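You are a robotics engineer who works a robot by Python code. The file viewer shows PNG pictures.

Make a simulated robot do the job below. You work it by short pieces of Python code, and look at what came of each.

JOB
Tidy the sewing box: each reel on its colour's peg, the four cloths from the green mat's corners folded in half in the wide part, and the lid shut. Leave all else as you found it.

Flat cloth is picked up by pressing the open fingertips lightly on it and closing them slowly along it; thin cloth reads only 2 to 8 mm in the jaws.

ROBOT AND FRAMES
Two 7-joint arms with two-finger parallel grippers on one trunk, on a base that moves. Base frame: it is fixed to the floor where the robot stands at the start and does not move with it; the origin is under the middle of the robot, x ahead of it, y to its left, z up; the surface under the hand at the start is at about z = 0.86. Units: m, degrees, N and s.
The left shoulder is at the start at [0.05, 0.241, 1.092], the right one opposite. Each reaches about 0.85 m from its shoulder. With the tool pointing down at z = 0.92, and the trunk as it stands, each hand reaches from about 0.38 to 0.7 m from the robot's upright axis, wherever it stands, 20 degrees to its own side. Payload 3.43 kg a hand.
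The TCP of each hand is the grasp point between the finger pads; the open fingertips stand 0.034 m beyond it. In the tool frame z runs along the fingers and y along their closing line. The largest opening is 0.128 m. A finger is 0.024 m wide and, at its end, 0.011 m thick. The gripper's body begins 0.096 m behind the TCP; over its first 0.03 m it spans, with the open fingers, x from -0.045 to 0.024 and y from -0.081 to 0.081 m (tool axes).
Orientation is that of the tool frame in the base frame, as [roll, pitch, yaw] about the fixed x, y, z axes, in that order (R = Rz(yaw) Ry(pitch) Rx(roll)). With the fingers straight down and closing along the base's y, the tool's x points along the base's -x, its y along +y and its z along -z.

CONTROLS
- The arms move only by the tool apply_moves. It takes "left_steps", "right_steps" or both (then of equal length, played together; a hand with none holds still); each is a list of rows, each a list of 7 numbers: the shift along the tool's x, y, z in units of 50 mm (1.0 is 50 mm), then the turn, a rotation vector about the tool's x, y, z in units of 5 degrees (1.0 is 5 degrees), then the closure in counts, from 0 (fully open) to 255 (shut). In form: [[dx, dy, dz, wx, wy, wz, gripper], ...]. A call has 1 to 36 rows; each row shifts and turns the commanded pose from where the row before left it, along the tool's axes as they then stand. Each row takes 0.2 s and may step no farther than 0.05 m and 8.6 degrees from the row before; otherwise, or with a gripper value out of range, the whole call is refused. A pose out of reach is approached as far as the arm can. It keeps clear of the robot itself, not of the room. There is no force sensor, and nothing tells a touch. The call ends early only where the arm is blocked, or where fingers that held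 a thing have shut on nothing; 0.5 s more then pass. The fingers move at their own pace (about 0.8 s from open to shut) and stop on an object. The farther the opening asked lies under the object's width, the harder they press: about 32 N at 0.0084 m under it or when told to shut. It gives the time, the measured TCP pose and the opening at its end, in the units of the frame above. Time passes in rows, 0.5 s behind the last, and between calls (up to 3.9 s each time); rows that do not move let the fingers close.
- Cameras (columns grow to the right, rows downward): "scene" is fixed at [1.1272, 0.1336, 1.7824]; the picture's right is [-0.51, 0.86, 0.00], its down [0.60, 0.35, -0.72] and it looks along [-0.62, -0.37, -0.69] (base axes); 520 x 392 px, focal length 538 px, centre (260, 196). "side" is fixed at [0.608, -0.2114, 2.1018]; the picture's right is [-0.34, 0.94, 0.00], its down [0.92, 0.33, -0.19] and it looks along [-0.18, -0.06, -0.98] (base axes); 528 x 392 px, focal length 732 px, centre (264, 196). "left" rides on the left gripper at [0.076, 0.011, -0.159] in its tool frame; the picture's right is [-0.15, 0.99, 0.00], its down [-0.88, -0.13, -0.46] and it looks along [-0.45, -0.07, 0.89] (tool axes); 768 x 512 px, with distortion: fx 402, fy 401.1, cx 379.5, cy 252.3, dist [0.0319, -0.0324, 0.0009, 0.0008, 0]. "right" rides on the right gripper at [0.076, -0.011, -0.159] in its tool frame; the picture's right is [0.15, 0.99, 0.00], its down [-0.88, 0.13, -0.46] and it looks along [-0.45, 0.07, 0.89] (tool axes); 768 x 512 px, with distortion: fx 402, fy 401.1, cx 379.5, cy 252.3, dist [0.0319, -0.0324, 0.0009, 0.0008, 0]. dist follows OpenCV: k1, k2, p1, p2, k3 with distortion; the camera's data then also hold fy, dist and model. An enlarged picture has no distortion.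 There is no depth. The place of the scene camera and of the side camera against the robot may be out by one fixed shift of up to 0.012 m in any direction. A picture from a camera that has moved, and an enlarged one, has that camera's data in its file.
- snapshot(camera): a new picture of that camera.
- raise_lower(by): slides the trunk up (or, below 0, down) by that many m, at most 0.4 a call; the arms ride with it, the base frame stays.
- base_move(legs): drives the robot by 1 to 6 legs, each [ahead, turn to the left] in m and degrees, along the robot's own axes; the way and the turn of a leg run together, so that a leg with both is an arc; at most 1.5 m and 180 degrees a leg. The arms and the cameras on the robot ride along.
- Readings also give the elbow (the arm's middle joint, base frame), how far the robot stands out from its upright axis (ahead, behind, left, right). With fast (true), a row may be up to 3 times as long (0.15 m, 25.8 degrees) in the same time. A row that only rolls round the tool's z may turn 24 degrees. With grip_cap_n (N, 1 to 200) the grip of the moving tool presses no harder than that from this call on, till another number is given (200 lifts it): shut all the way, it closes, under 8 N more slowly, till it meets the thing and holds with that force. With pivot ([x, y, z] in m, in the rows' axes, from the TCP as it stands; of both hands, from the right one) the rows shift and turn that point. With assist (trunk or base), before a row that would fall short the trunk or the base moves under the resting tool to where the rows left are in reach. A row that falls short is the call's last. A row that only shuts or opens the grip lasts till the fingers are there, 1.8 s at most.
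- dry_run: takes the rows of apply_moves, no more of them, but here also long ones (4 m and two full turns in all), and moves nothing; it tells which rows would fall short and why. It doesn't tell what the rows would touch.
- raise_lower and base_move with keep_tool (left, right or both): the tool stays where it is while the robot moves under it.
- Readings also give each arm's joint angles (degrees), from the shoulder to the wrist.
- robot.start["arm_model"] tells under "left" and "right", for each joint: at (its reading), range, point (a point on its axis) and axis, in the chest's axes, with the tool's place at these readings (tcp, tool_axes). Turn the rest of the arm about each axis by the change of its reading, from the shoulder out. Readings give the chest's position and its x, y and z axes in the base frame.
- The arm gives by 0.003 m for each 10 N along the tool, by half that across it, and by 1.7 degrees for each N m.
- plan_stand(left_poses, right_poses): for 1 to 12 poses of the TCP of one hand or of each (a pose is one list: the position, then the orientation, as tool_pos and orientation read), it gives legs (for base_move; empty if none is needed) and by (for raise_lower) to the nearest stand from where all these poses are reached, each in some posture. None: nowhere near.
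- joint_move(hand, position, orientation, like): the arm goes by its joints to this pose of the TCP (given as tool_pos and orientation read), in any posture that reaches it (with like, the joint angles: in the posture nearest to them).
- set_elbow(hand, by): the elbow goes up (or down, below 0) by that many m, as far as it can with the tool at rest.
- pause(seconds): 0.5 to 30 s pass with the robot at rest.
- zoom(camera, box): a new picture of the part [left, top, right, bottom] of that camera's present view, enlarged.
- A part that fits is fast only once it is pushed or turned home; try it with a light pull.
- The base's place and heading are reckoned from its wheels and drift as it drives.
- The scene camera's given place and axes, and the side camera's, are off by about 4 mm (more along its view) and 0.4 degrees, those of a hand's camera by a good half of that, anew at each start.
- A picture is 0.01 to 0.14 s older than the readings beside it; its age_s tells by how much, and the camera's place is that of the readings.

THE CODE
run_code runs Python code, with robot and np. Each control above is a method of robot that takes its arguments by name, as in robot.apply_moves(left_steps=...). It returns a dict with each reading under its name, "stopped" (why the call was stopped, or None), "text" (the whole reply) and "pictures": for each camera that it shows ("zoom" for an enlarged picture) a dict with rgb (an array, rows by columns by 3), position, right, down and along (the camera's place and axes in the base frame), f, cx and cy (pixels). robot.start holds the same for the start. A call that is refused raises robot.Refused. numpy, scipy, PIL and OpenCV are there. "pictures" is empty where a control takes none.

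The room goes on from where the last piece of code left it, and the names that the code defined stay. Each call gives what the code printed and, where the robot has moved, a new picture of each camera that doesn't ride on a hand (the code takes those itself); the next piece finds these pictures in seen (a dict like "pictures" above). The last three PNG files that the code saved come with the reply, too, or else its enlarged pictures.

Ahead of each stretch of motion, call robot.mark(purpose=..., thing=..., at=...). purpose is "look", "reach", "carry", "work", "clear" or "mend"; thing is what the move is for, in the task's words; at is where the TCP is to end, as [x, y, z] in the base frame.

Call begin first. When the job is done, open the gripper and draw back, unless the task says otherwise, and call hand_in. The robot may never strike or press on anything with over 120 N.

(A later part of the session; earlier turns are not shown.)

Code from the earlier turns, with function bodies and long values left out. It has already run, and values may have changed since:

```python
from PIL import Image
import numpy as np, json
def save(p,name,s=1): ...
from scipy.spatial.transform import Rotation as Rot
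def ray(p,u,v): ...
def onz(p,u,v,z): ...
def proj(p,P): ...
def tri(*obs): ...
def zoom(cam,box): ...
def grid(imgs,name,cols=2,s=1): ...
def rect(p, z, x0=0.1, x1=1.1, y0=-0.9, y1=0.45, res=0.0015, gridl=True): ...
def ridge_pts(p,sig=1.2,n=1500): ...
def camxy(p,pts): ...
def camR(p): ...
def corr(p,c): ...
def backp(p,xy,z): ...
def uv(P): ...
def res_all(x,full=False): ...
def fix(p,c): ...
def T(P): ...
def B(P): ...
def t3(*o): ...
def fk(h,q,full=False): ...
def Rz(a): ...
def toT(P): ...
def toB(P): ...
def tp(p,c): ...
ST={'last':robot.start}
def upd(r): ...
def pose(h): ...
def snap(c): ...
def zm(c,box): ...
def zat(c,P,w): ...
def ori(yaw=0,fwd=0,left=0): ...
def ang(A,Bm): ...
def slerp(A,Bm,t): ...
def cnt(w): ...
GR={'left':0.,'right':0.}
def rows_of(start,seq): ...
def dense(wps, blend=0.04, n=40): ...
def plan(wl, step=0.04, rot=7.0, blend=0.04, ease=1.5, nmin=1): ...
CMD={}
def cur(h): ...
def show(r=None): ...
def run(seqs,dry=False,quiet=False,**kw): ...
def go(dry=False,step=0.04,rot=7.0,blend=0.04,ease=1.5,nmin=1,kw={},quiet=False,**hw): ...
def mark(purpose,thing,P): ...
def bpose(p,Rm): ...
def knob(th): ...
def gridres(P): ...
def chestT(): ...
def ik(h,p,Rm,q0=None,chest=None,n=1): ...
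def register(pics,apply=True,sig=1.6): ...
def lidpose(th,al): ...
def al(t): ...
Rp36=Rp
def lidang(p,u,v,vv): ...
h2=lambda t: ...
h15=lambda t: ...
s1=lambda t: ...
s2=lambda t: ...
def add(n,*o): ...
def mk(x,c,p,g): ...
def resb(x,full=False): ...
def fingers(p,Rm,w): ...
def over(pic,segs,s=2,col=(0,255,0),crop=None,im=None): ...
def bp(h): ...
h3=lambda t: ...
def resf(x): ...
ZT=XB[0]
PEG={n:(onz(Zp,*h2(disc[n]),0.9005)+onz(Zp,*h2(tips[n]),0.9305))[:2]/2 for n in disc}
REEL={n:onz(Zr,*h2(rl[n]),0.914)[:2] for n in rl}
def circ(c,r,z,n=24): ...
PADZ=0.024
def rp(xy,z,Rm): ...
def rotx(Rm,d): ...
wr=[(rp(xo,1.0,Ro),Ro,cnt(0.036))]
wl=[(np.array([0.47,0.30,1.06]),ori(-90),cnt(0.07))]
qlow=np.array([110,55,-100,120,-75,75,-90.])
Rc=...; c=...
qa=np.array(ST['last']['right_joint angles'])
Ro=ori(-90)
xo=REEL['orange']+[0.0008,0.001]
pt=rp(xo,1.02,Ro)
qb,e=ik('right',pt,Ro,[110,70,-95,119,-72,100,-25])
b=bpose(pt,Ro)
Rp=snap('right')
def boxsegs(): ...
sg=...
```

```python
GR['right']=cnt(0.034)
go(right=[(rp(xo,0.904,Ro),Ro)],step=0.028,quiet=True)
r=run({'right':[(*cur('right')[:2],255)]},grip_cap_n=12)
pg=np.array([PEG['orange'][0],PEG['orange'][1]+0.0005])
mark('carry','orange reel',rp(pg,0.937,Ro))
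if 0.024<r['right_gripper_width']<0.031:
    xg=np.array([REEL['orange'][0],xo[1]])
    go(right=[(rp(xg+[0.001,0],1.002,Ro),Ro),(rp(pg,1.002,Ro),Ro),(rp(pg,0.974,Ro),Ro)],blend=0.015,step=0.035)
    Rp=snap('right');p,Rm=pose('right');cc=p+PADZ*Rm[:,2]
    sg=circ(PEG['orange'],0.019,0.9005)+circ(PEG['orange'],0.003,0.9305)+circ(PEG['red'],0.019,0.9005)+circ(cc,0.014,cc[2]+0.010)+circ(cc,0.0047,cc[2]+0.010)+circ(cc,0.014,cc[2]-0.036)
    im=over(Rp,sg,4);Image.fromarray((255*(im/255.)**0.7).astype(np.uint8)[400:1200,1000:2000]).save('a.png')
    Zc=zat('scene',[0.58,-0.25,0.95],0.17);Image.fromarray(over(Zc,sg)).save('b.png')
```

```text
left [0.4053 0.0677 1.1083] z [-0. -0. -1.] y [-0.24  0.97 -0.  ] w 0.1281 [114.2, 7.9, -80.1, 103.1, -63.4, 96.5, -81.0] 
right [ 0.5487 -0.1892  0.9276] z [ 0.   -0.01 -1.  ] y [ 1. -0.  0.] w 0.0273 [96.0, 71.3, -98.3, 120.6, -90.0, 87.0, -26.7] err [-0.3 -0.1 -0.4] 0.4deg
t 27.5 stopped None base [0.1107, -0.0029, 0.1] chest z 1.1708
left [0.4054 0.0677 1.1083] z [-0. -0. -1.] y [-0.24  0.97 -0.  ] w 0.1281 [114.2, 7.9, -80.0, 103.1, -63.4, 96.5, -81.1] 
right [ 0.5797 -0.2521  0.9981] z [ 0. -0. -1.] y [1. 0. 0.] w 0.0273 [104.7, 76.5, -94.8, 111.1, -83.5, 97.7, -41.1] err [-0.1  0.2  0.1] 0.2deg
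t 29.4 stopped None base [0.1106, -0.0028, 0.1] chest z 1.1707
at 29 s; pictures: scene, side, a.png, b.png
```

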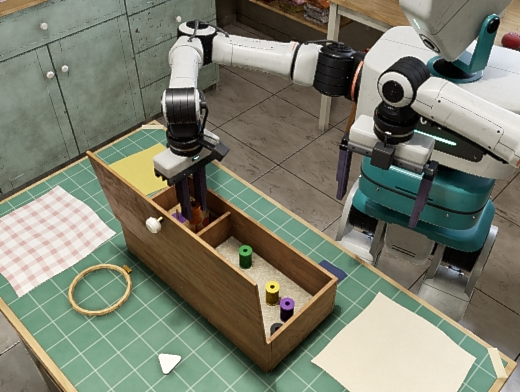

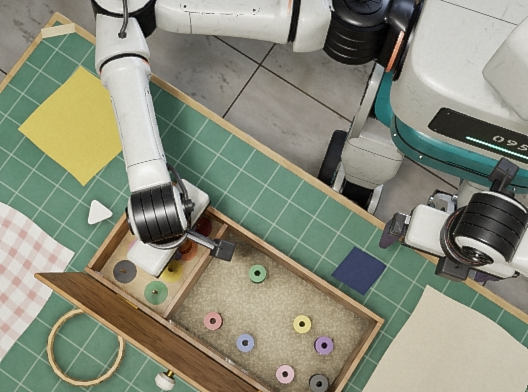

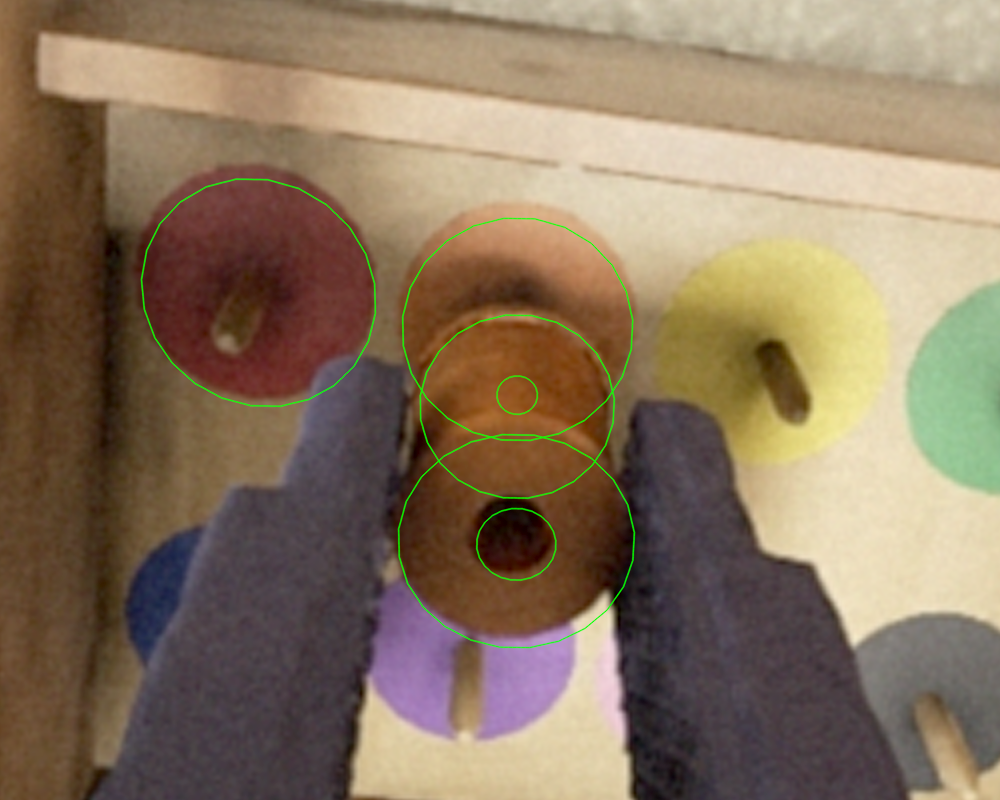

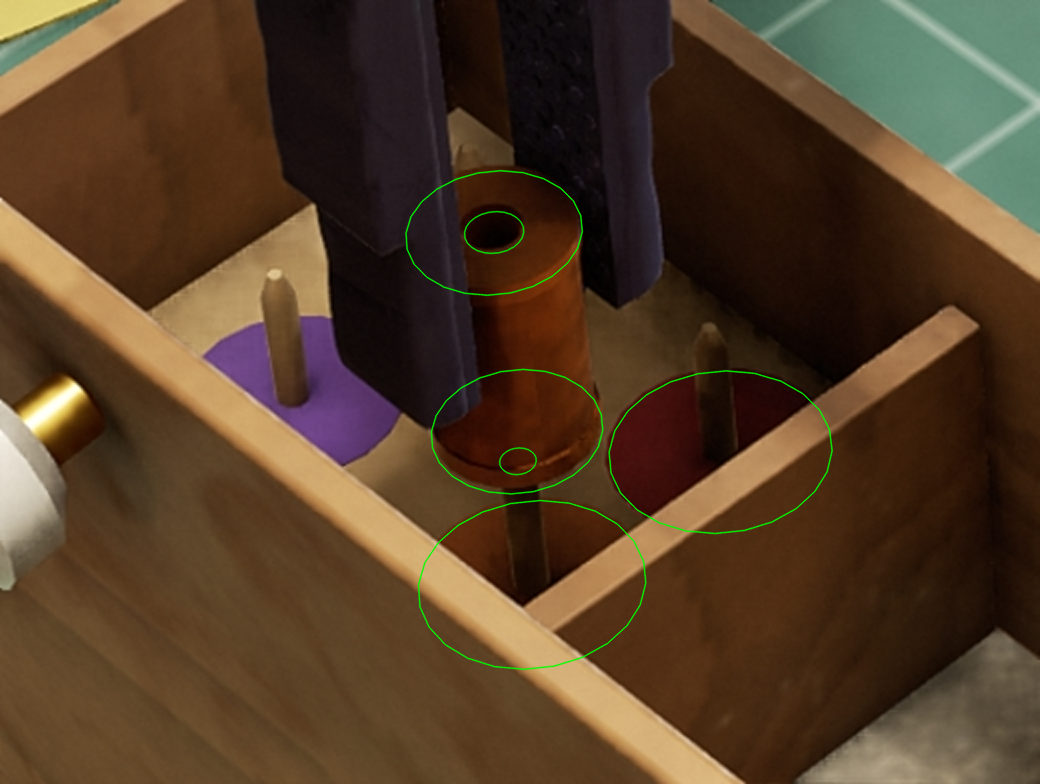

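```python
pg=pg+[0,0.0004]
go(right=[(rp(pg,0.9372,Ro),Ro)],step=0.018,quiet=True)
print(pose('right')[0]-CMD['right'][0])
mark('clear','orange reel',rp(pg,0.99,Ro))
run({'right':[(*cur('right')[:2],cnt(0.037))]},quiet=True)
def rpo(xy,z,Rm,ox=0): return np.array([xy[0],xy[1],z])-Rm@np.array([ox,0,PADZ])
Rb=ori(-90,6,-8);xb_=REEL['black']
pre=rpo(xb_+[-0.009,0.004],0.995,Rb,0.005)
mark('reach','black reel',rpo(xb_,0.904,Rb,0.005))
Lw=(np.array([0.42,0.29,1.10]),ori(55),cnt(0.07));l0_=cur('left')
lm=lambda t:(l0_[0]*(1-t)+Lw[0]*t,slerp(l0_[1],Lw[1],t),Lw[2]*t)
w=dict(right=[(rp(pg,1.0,Ro),Ro,cnt(0.037)),(np.array([0.60,-0.02,1.04]),ori(-90,5,-6),cnt(0.042)),(pre,Rb,cnt(0.042))],left=[lm(0.15),lm(0.85),lm(1)])
r=go(dry=True,blend=0.02,**w)
if 'every row' in r['text'] and 'short' not in r['text']:
    go(blend=0.02,**w)
    Rp=snap('right');sg=boxsegs()
    for n in REEL: sg+=circ(REEL[n],0.014,0.914)
    Image.fromarray(over(Rp,sg)).save('a.png')
    Zc=zat('scene',[0.58,-0.25,0.95],0.17);Image.fromarray(over(Zc,circ(PEG['orange'],0.014,0.9465))).save('b.png')
```

```text
[ 0.00013522 -0.00025225 -0.0004    ]
11 rows; every row is in reach
left [0.419  0.2902 1.1002] z [-0. -0. -1.] y [-0.82  0.57  0.  ] w 0.0711 [112.8, 46.1, -84.9, 114.2, -66.2, 102.6, -67.6] err [-1.   0.2  0.2] 0.1deg
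right [0.6276 0.0473 1.0184] z [ 0.11 -0.14 -0.98] y [0.99 0.01 0.11] w 0.0403 [102.5, 19.2, -93.8, 82.1, -86.3, 98.6, -13.9] err [ 0.2  0.8 -0.9] 0.3deg
t 34.0 stopped None base [0.1107, -0.0029, 0.1] chest z 1.1725
at 34 s; pictures: scene, side, a.png, b.png
```

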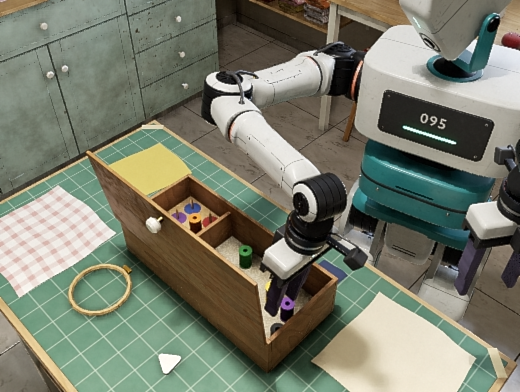

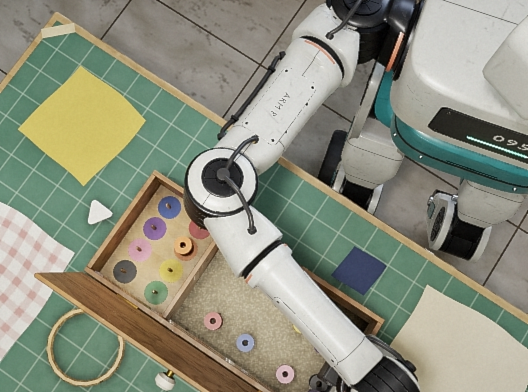

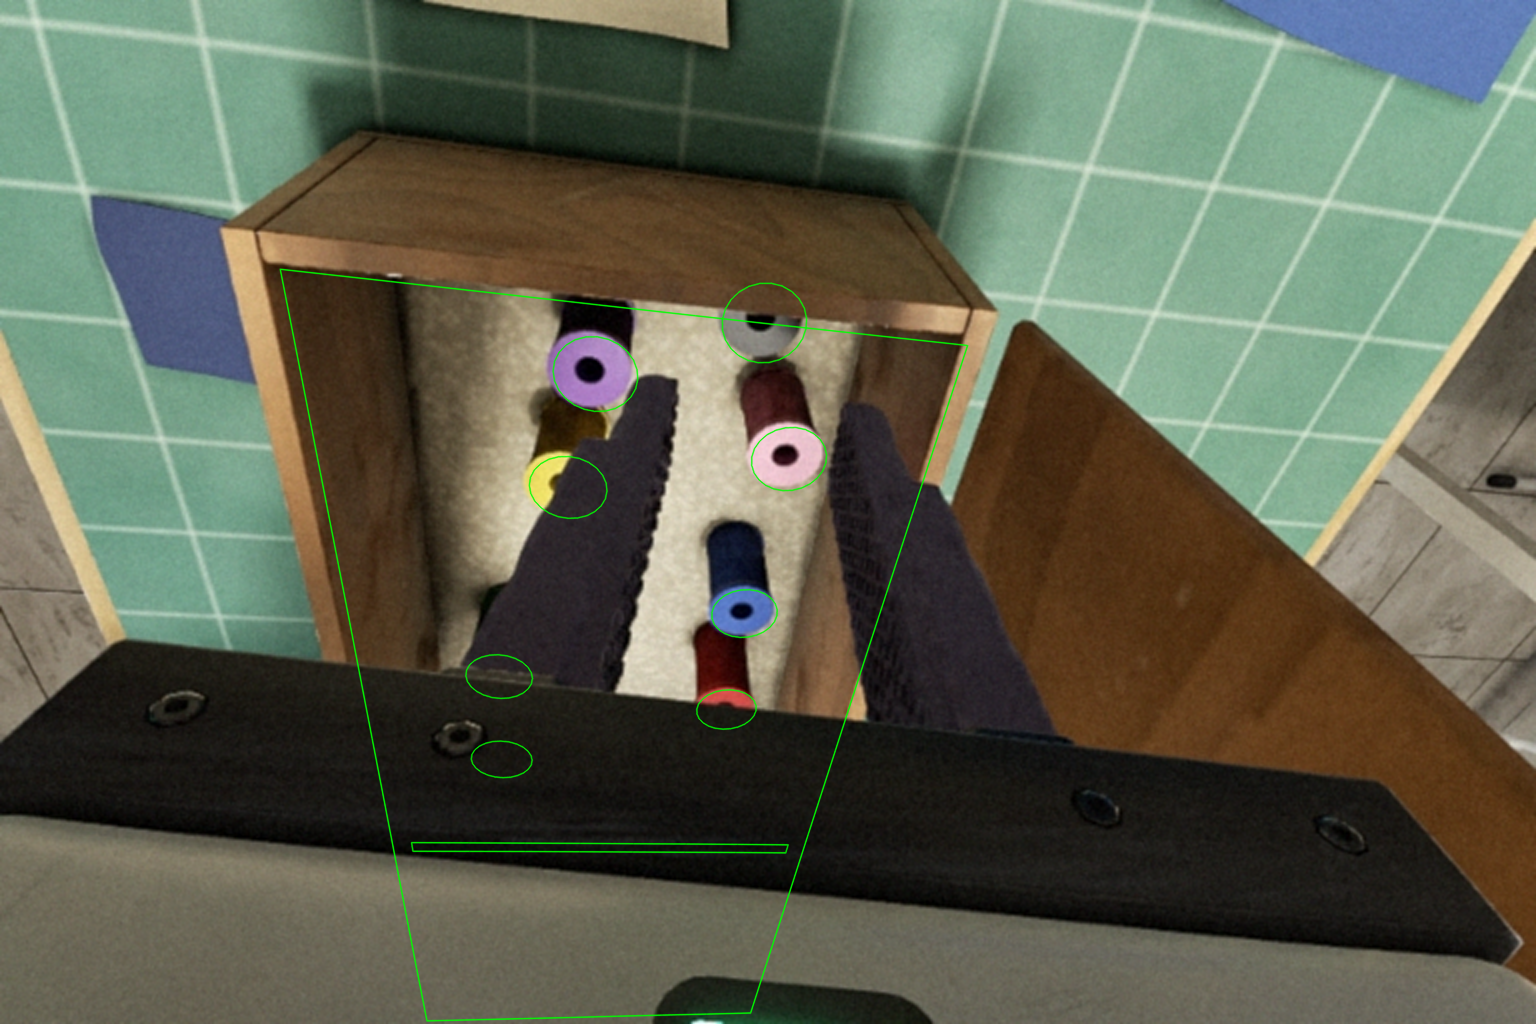

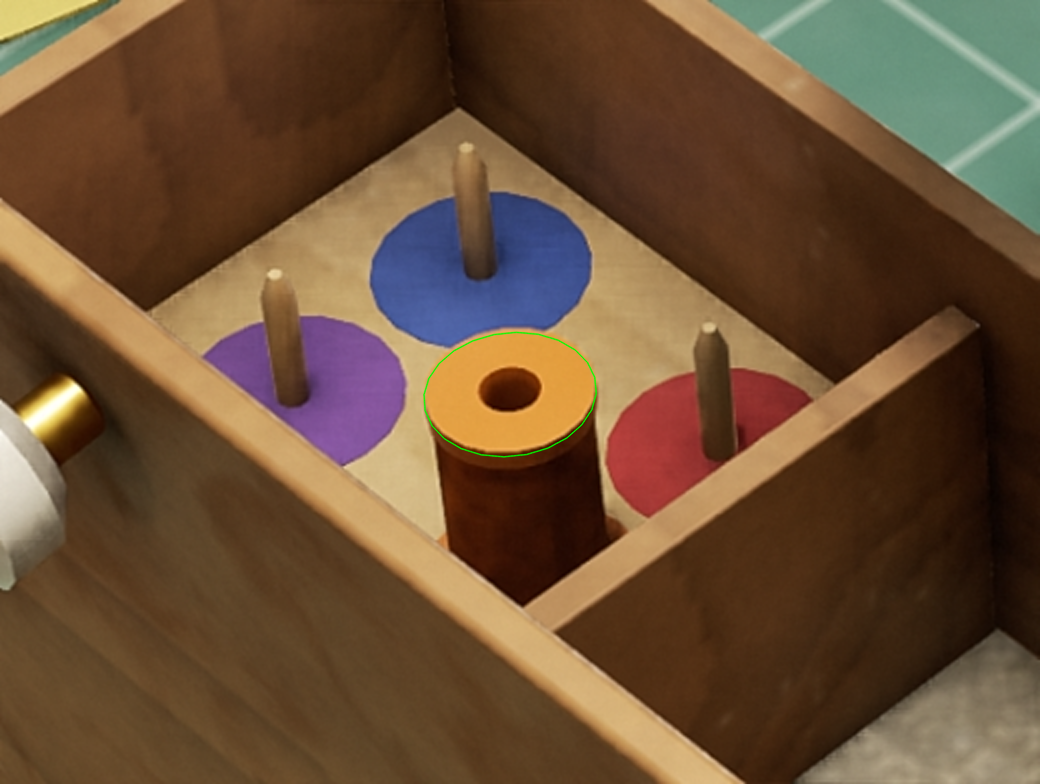

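```python
xb_=REEL['black']+[-0.0008,0.0003]
go(right=[(rpo(xb_,0.904,Rb,0.005),Rb)],step=0.028,quiet=True)
r=run({'right':[(*cur('right')[:2],255)]},grip_cap_n=12)
Rk8=ori(0,8);pg=PEG['black']
def check(n,lean,ox,fn='a.png'):
    Rp=snap('right');p,Rm=pose('right');cc=p+Rm@[ox,0,PADZ]
    sg=circ(PEG[n],0.019,0.9005)+circ(cc,0.014,cc[2]+0.010)+circ(cc,0.0047,cc[2]+0.010)+circ(cc,0.014,cc[2]-0.036)
    for m in PEG: sg+=circ(PEG[m],0.019,0.9005)
    im=over(Rp,sg,4);Image.fromarray((255*(im/255.)**0.7).astype(np.uint8)[400:1200,1000:2000]).save(fn);return Rp
if 0.024<r['right_gripper_width']<0.033:
    mark('carry','black reel',rpo(pg,0.937,Rk8,0.005))
    w=[(rpo(xb_+[-0.012,-0.002],1.0,Rb,0.005),Rb),(rpo((0.60,-0.12),1.02,ori(-45,7),0.005),ori(-45,7,-3)),(rpo(pg+[-0.012,0],1.005,Rk8,0.005),Rk8),(rpo(pg,0.974,Rk8,0.005),Rk8)]
    rr=go(right=w,dry=True,blend=0.025)
    if 'short' not in rr['text']:
        go(right=w,blend=0.025);Rp=check('black',8,0.005)
```

```text
left [0.4194 0.2901 1.1001] z [-0. -0. -1.] y [-0.82  0.57 -0.  ] w 0.0711 [112.8, 46.0, -84.9, 114.1, -66.2, 102.6, -67.6] err [-0.6  0.1  0.1] 0.1deg
right [0.6357 0.0432 0.9276] z [ 0.11 -0.14 -0.98] y [0.99 0.01 0.11] w 0.0273 [95.0, 19.9, -99.5, 82.8, -92.1, 89.4, -13.2] err [ 0.2  0.3 -0.7] 0.1deg
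t 37.1 stopped None base [0.1107, -0.0029, 0.1] chest z 1.1719
18 rows; every row is in reach
left [0.4195 0.2902 1.1001] z [-0. -0. -1.] y [-0.82  0.57 -0.  ] w 0.0711 [112.9, 46.0, -84.9, 114.1, -66.1, 102.6, -67.6] err [-0.5  0.2  0.1] 0.1deg
right [ 0.6668 -0.3139  0.9991] z [ 0.14 -0.01 -0.99] y [-0.    1.   -0.01] w 0.0273 [99.1, 75.6, -90.0, 94.8, -91.8, 91.9, -147.1] err [-0.1  0.5  0.6] 0.5deg
t 41.2 stopped None base [0.1106, -0.0028, 0.1] chest z 1.1716
at 41 s; pictures: scene, side, a.png
```

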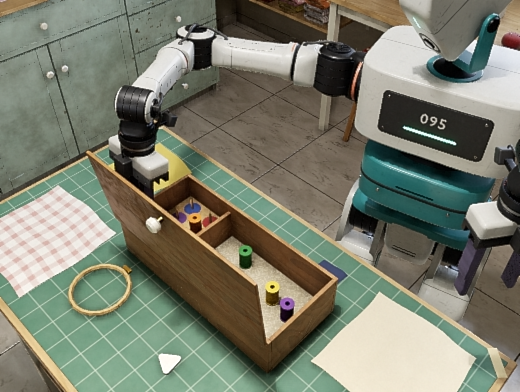

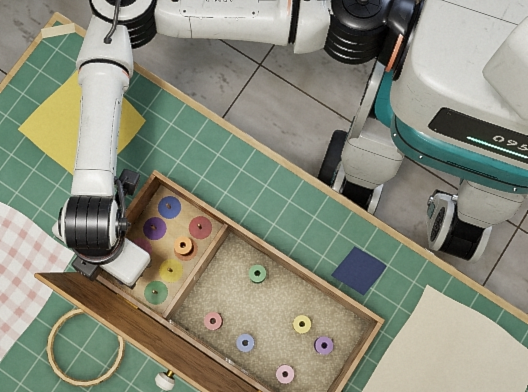

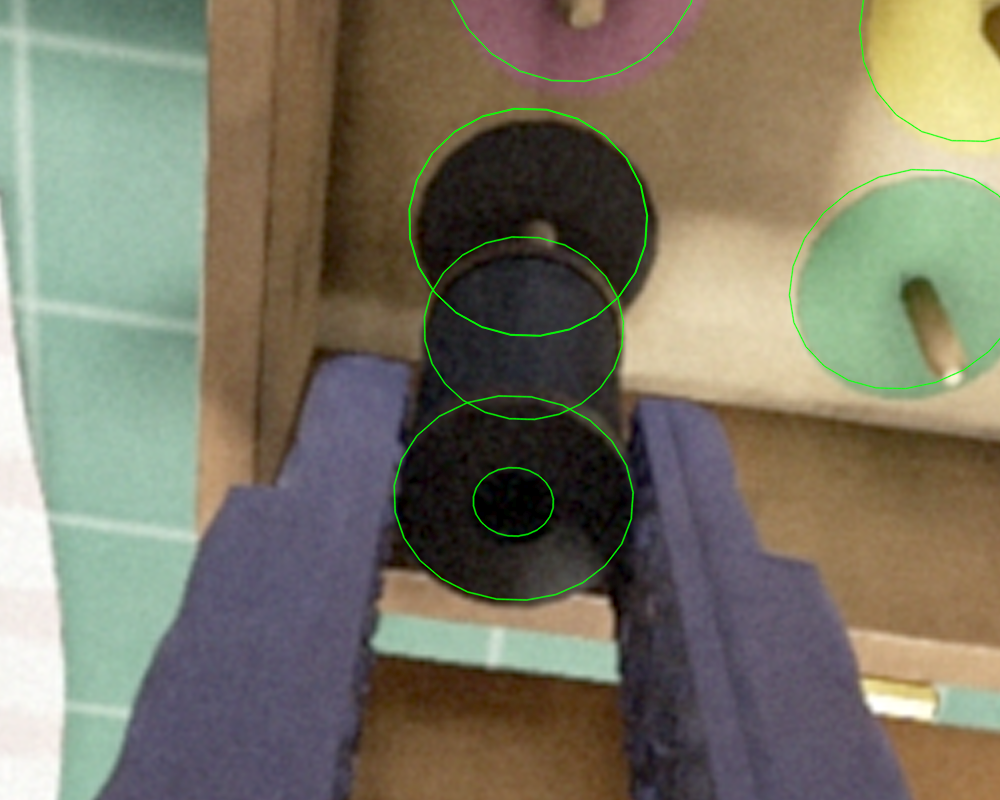

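```python
def seat(n,d,Rm,ox=0):
    pg=PEG[n]+d
    go(right=[(rpo(pg,0.968,Rm,ox),Rm),(rpo(pg,0.9372,Rm,ox),Rm)],step=0.018,blend=0.003,quiet=True)
    e=pose('right')[0]-CMD['right'][0];print('seat err',(e*1000).round(1))
    if e[2]>0.0025 or ST['last']['stopped']: print('NOT SEATED');return None
    mark('clear',n+' reel',rpo(pg,0.99,Rm,ox))
    run({'right':[(*cur('right')[:2],cnt(0.0355))]},quiet=True)
    return [(rpo(pg+[-0.004,0],0.995,Rm,ox),Rm,cnt(0.0355))]
R10=ori(0,10)
def fetch(n,pre,d=(0,0),op=0.04,dp=(0,0)):
    x=REEL[n]+d;mark('reach',n+' reel',rpo(x,0.904,R10))
    go(right=pre+[(rpo(x+[-0.006,0],0.995,R10),R10,cnt(op)),(rpo(x,0.93,R10),R10,cnt(op)),(rpo(x,0.904,R10),R10,cnt(op))],blend=0.02,ease=2.0,step=0.038,quiet=True)
    if ST['last']['stopped']: return
    r=run({'right':[(*cur('right')[:2],255)]},grip_cap_n=12,quiet=True);print('w',r['right_gripper_width'],'err',((pose('right')[0]-CMD['right'][0])*1000).round(1))
    if not 0.024<r['right_gripper_width']<0.031: return
    pg=PEG[n]+dp;mark('carry',n+' reel',rpo(pg,0.937,R10))
    go(right=[(rpo(x+[-0.003,0],1.003,R10),R10),(rpo(pg,1.003,R10),R10),(rpo(pg,0.974,R10),R10)],blend=0.02,step=0.04)
    return check(n,10,0)
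pre=seat('black',[0.0003,0.0014],Rk8,0.005)
if pre: Rp=fetch('pink',pre,d=(-0.0005,0.0005),dp=(0.0005,0.001))
```

```text
seat err [0.  0.8 0.1]
w 0.0273 err [-0.   0.4 -0.6]
left [0.4194 0.2901 1.1001] z [-0. -0. -1.] y [-0.82  0.57 -0.  ] w 0.0711 [112.8, 46.0, -84.9, 114.1, -66.2, 102.6, -67.6] err [-0.6  0.1  0.1] 0.1deg
right [ 0.619  -0.313   0.9981] z [ 0.17 -0.01 -0.99] y [ 0.    1.   -0.01] w 0.0273 [99.0, 84.0, -88.8, 108.2, -92.2, 91.9, -141.8] err [-0.1  0.3  0.5] 0.4deg
t 51.0 stopped None base [0.1107, -0.0028, 0.1] chest z 1.1718
at 51 s; pictures: scene, side, a.png
```

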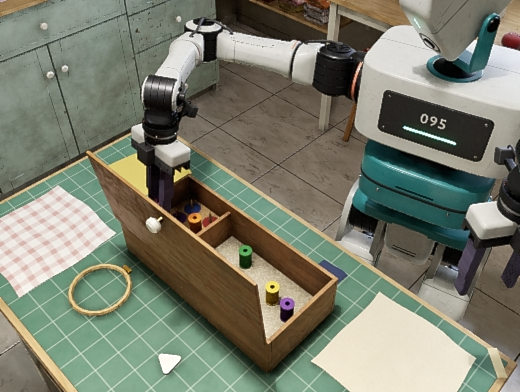

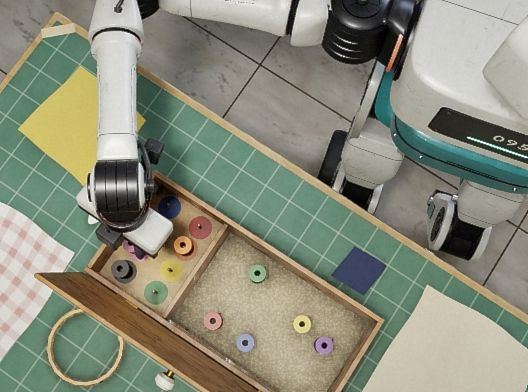

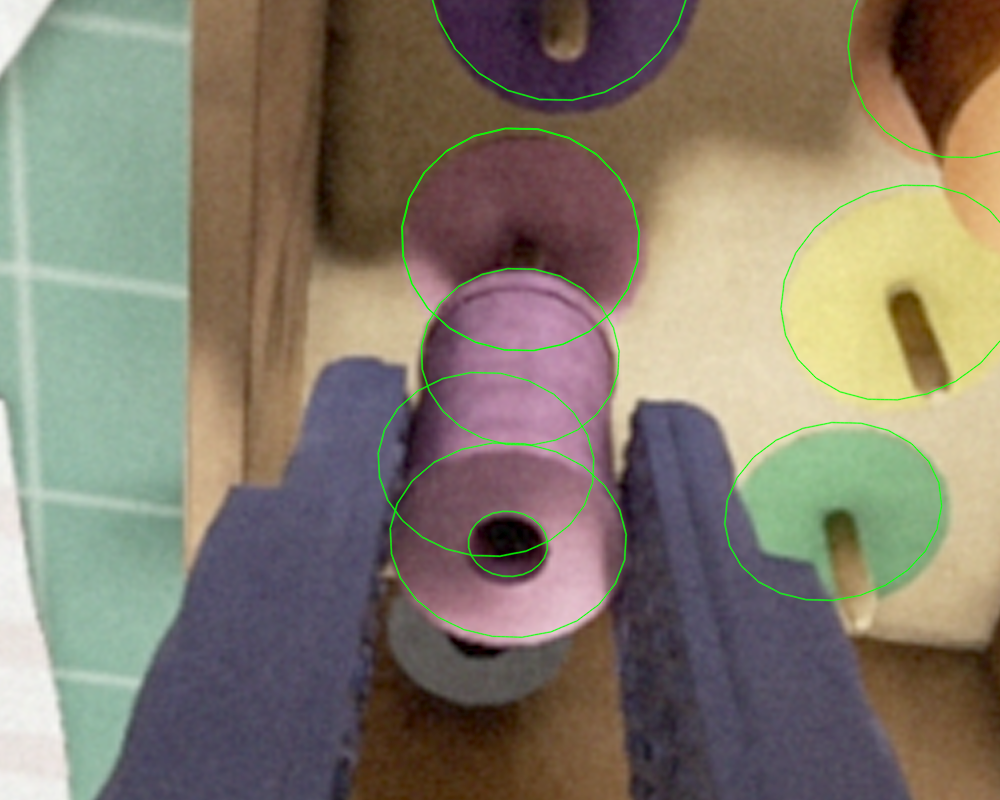

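```python
pre=seat('pink',[0.0007,0.0011],R10)
if pre: Rp=fetch('purple',pre,d=(-0.0005,0.0005),op=0.036,dp=(0.0007,0.001))
```

```text
seat err [-0.6  0.6  0.1]
w 0.0269 err [-0.2  0.4 -0.4]
left [0.4194 0.2901 1.1001] z [ 0. -0. -1.] y [-0.82  0.57 -0.  ] w 0.0711 [112.9, 45.9, -84.9, 114.1, -66.1, 102.7, -67.6] err [-0.6  0.1  0.1] 0.1deg
right [ 0.5767 -0.3134  0.9985] z [ 0.18 -0.   -0.98] y [-0.  1. -0.] w 0.0269 [100.8, 90.8, -89.1, 117.7, -91.4, 92.9, -139.5] err [-0.1  0.4  0.9] 0.2deg
t 61.3 stopped None base [0.1106, -0.0029, 0.1] chest z 1.1713
at 61 s; pictures: scene, side, a.png
```

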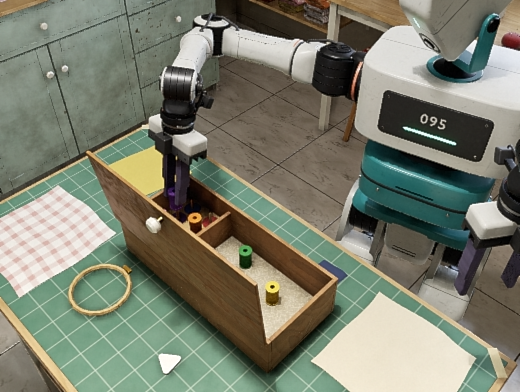

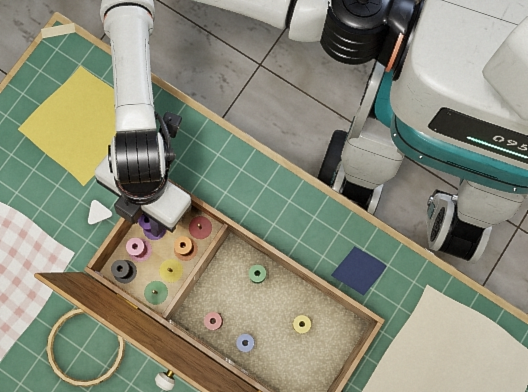

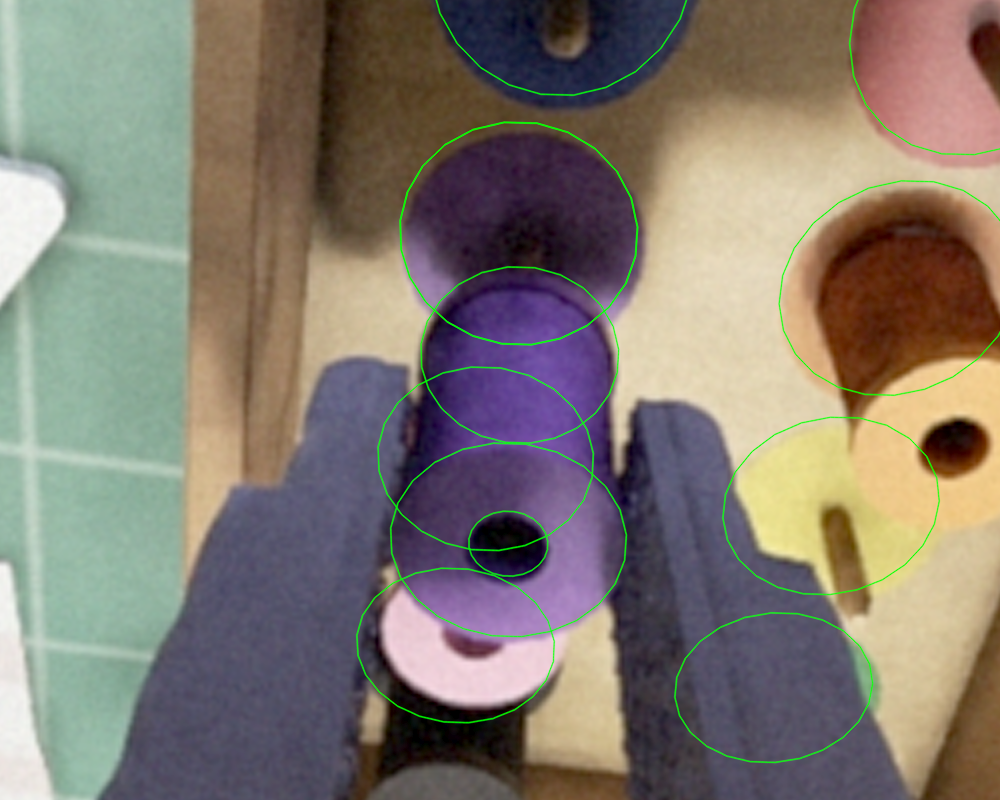

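```python
pre=seat('purple',[0.001,0.001],R10)
if pre: Rp=fetch('blue',pre,d=(-0.0005,0.0005),dp=(0.001,0.001))
```

```text
seat err [ 0.   0.7 -0. ]
w 0.0273 err [ 0.3  1.2 -0. ]
left [0.4194 0.2902 1.1001] z [-0. -0. -1.] y [-0.82  0.57 -0.  ] w 0.0711 [112.9, 46.0, -84.8, 114.1, -66.1, 102.7, -67.6] err [-0.6  0.2  0.1] 0.1deg
right [ 0.5342 -0.3129  0.9978] z [ 0.18 -0.   -0.98] y [-0.  1. -0.] w 0.0273 [101.6, 97.4, -88.2, 126.5, -90.3, 94.1, -137.4] err [-0.4  1.   0.2] 0.4deg
t 70.3 stopped None base [0.1107, -0.0028, 0.1] chest z 1.1713
at 70 s; pictures: scene, side, a.png
```

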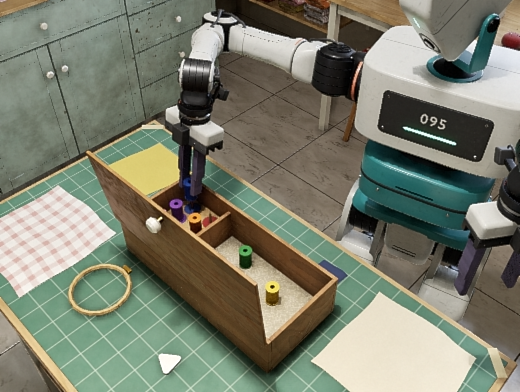

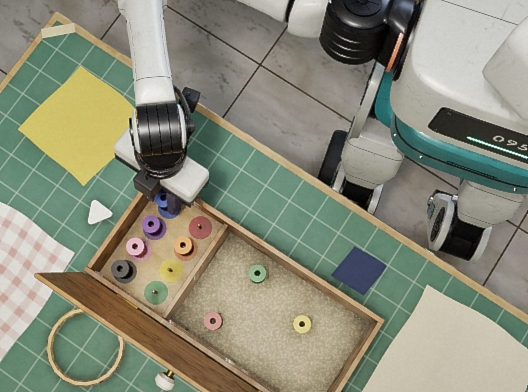

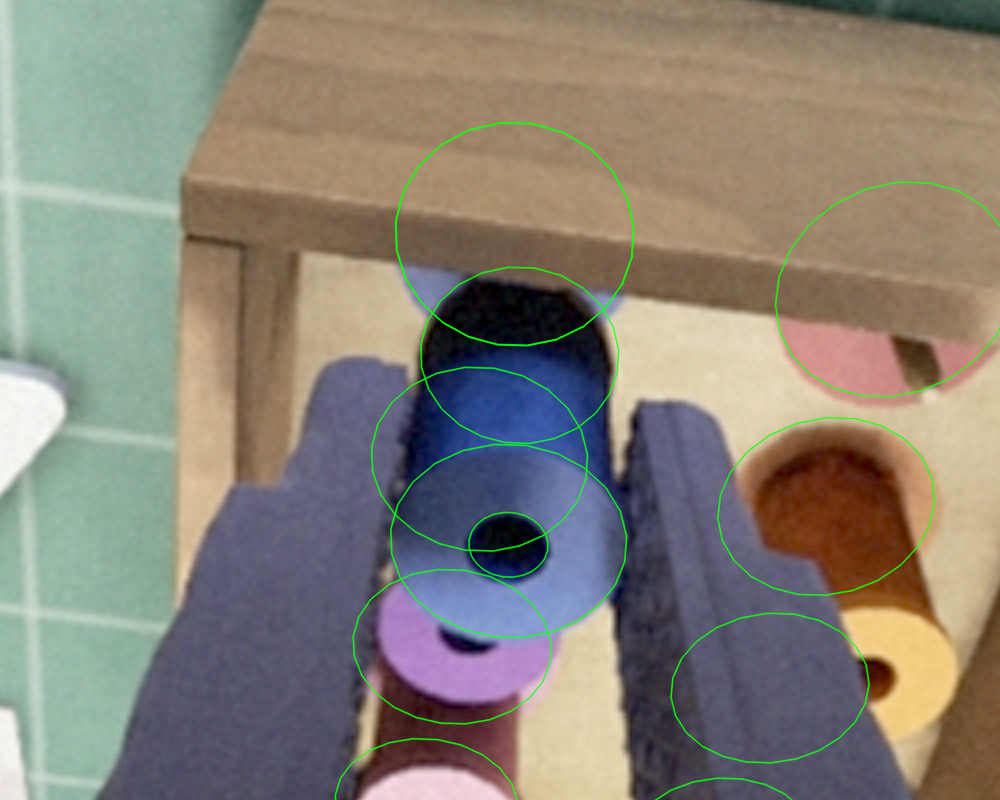

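```python
pre=seat('blue',[0.001,0.0005],R10)
if pre: Rp=fetch('green',pre,d=(-0.0005,0.0003),dp=(0.0008,0.0006))
```

```text
seat err [0.1 0.9 0.3]
w 0.0269 err [-0.7  1.1 -0.2]
left [0.4195 0.2902 1.1001] z [-0. -0. -1.] y [-0.82  0.57 -0.  ] w 0.0711 [112.8, 46.0, -84.9, 114.1, -66.2, 102.6, -67.6] err [-0.5  0.2  0.1] 0.1deg
right [ 0.6617 -0.2505  0.9981] z [ 0.18 -0.01 -0.98] y [ 0.    1.   -0.01] w 0.0269 [99.4, 70.9, -90.9, 101.6, -92.8, 90.3, -135.3] err [-0.1  1.2  0.5] 0.5deg
t 78.7 stopped None base [0.1106, -0.0028, 0.1] chest z 1.1719
at 79 s; pictures: scene, side, a.png
```

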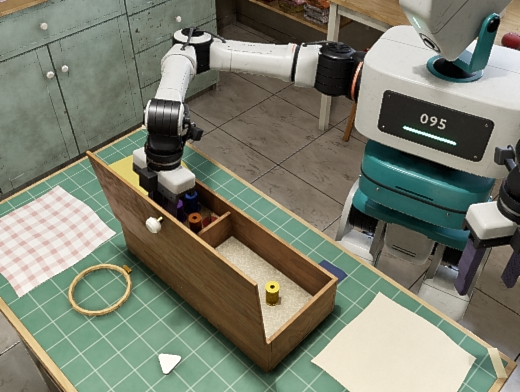

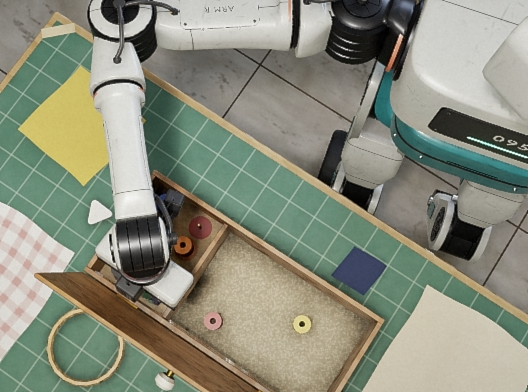

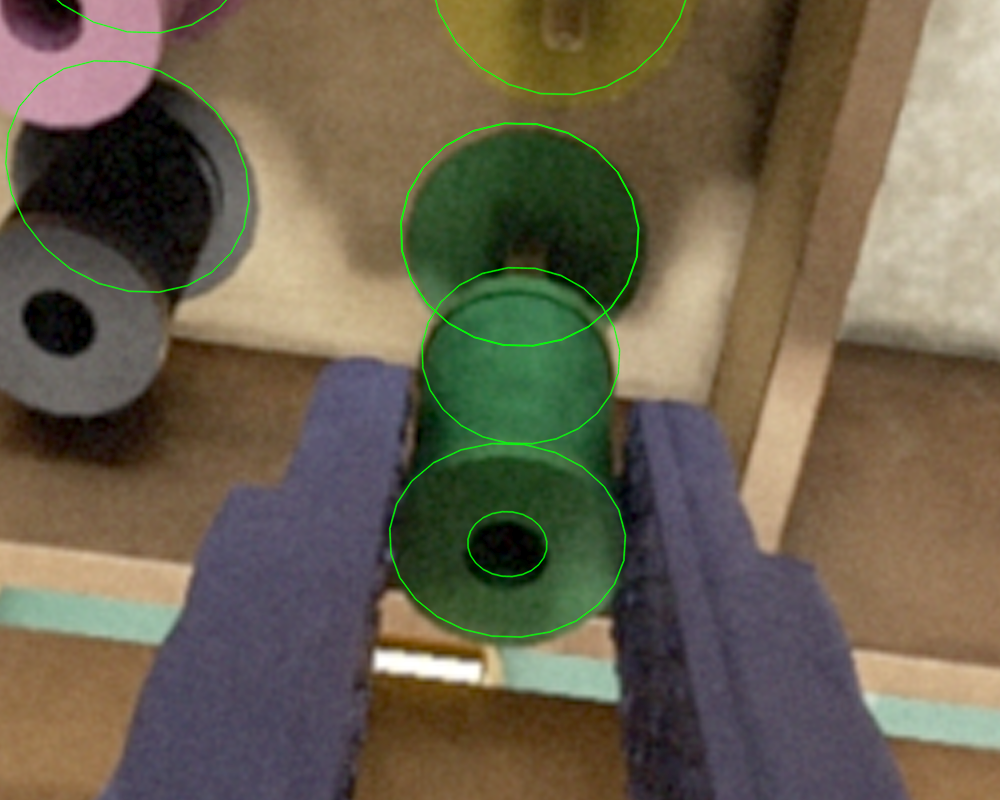

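```python
pre=seat('green',[0.0005,0.0007],R10)
if pre: Rp=fetch('yellow',pre,d=(-0.0003,0.0003),dp=(0.0007,0.0007))
if pre and Rp:
    Image.open('a.png').save('b.png')
    pre=seat('yellow',[0.0007,0.0007],R10)
    if pre: Rp=fetch('red',pre,d=(-0.0003,0.0003),dp=(0.0009,0.0005))
```

```text
seat err [-0.3  1.1  0.2]
w 0.0266 err [-0.8  0.5 -0.7]
left [0.4193 0.2901 1.1002] z [-0. -0. -1.] y [-0.82  0.57 -0.  ] w 0.0711 [112.9, 46.0, -84.9, 114.1, -66.1, 102.7, -67.6] err [-0.7  0.1  0.2] 0.1deg
right [ 0.6177 -0.251   0.9977] z [ 0.18 -0.   -0.98] y [-0.  1. -0.] w 0.0266 [99.8, 77.0, -90.1, 112.1, -92.1, 91.4, -131.2] err [-1.3  0.7  0.1] 0.2deg
t 88.4 stopped None base [0.1106, -0.0028, 0.1] chest z 1.1714
seat err [-0.6  0.9 -0.1]
w 0.0273 err [-1.1  0.7 -0. ]
left [0.4195 0.2901 1.1001] z [-0. -0. -1.] y [-0.82  0.57 -0.  ] w 0.0711 [112.8, 46.0, -84.9, 114.2, -66.2, 102.6, -67.6] err [-0.5  0.1  0.1] 0.1deg
right [ 0.5334 -0.2511  0.9979] z [ 0.17 -0.01 -0.98] y [-0.    1.   -0.01] w 0.0273 [102.0, 87.7, -89.4, 130.4, -90.1, 94.1, -123.7] err [-0.7  1.3  0.3] 0.5deg
t 97.2 stopped None base [0.1106, -0.0029, 0.1] chest z 1.1723
at 97 s; pictures: scene, side, b.png, a.png
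```

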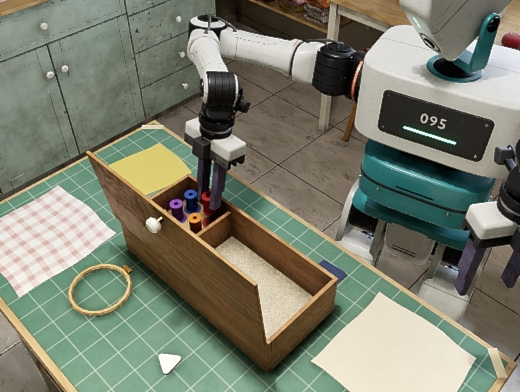

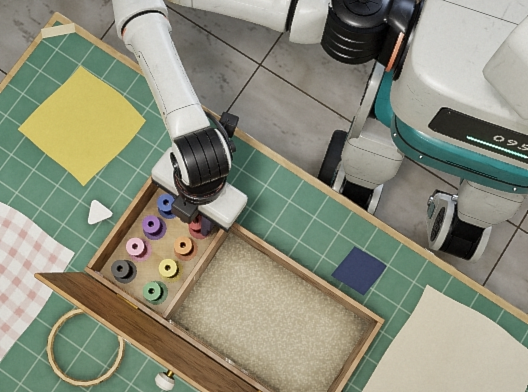

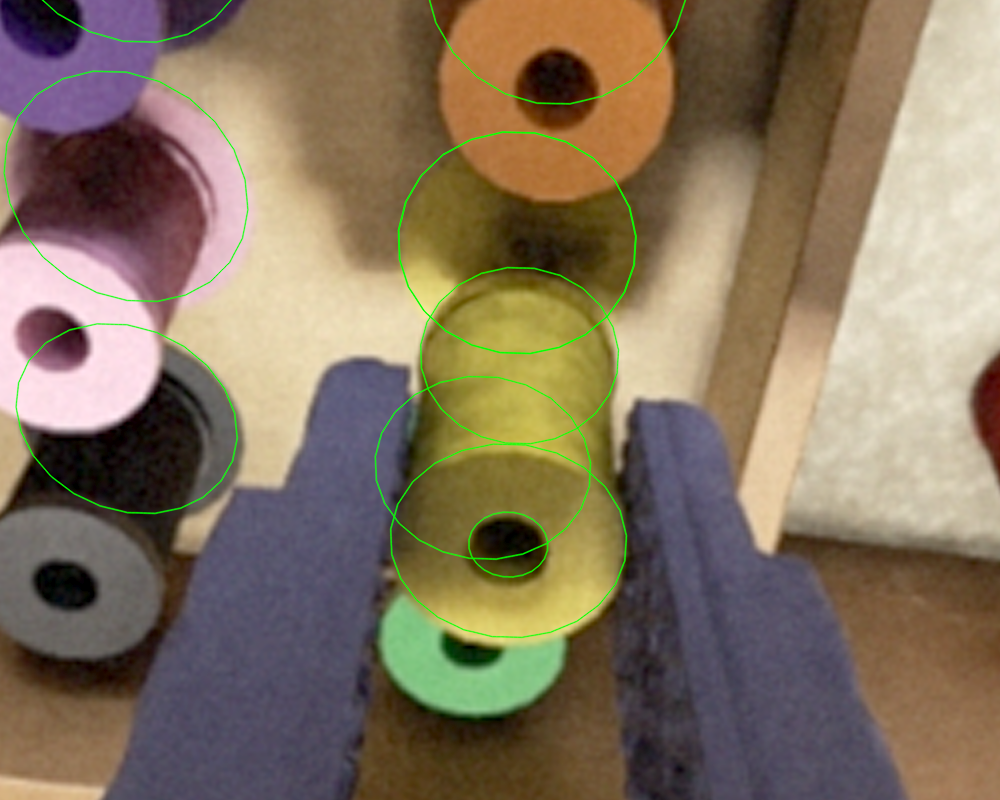

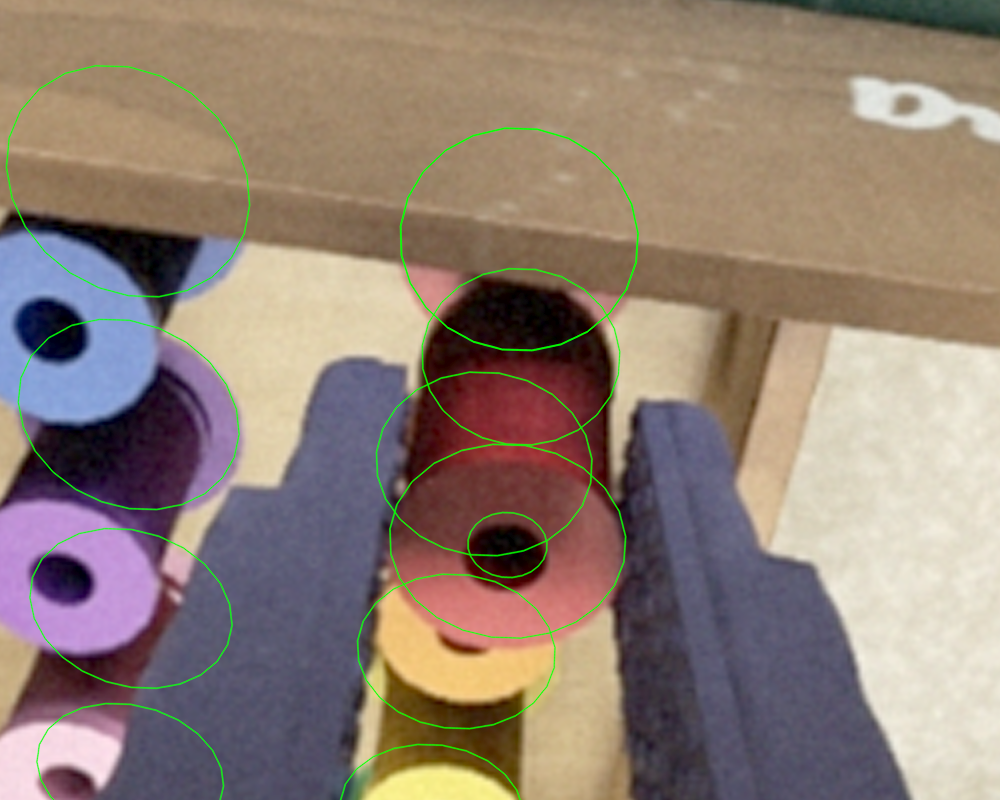

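```python
pre=seat('red',[0.0005,0.0003],R10)
Lp=snap('left');save(Lp,'c.png')
def rT(p,u0=0.33,u1=1.0,v0=-0.72,v1=0.40,res=0.001,z=None): return rect(p,ZT+0.002 if z is None else z,u0,u1,v0,v1,res,0.05)
Zy=zat('side',[0.5,-0.54,0.86],0.34);Zg=zat('scene',[0.80,-0.54,0.86],0.45);Zcr=zat('scene',[0.52,0.22,0.86],0.40);Zcd=zat('side',[0.52,0.2,0.86],0.4)
Rb36=tp(Rp36['raw'],'right')
a1=rT(Zy,0.36,0.68,-0.70,-0.38,0.0006);a2=rT(Zg,0.66,0.98,-0.70,-0.38,0.0006)
a3=rT(Zcr,0.36,0.68,0.07,0.39,0.0006);a4=rT(Rb36,0.66,0.98,0.07,0.39,0.0006);a5=rT(Lp,0.36,0.68,0.07,0.39,0.0006);a6=rT(Lp,0.66,0.98,0.07,0.39,0.0006)
grid([a6,a4,a2,a5,a3,a1],'a.png',cols=3)
```

```text
seat err [-0.2  1.2  0.2]
at 99 s; pictures: scene, side, c.png, a.png
```

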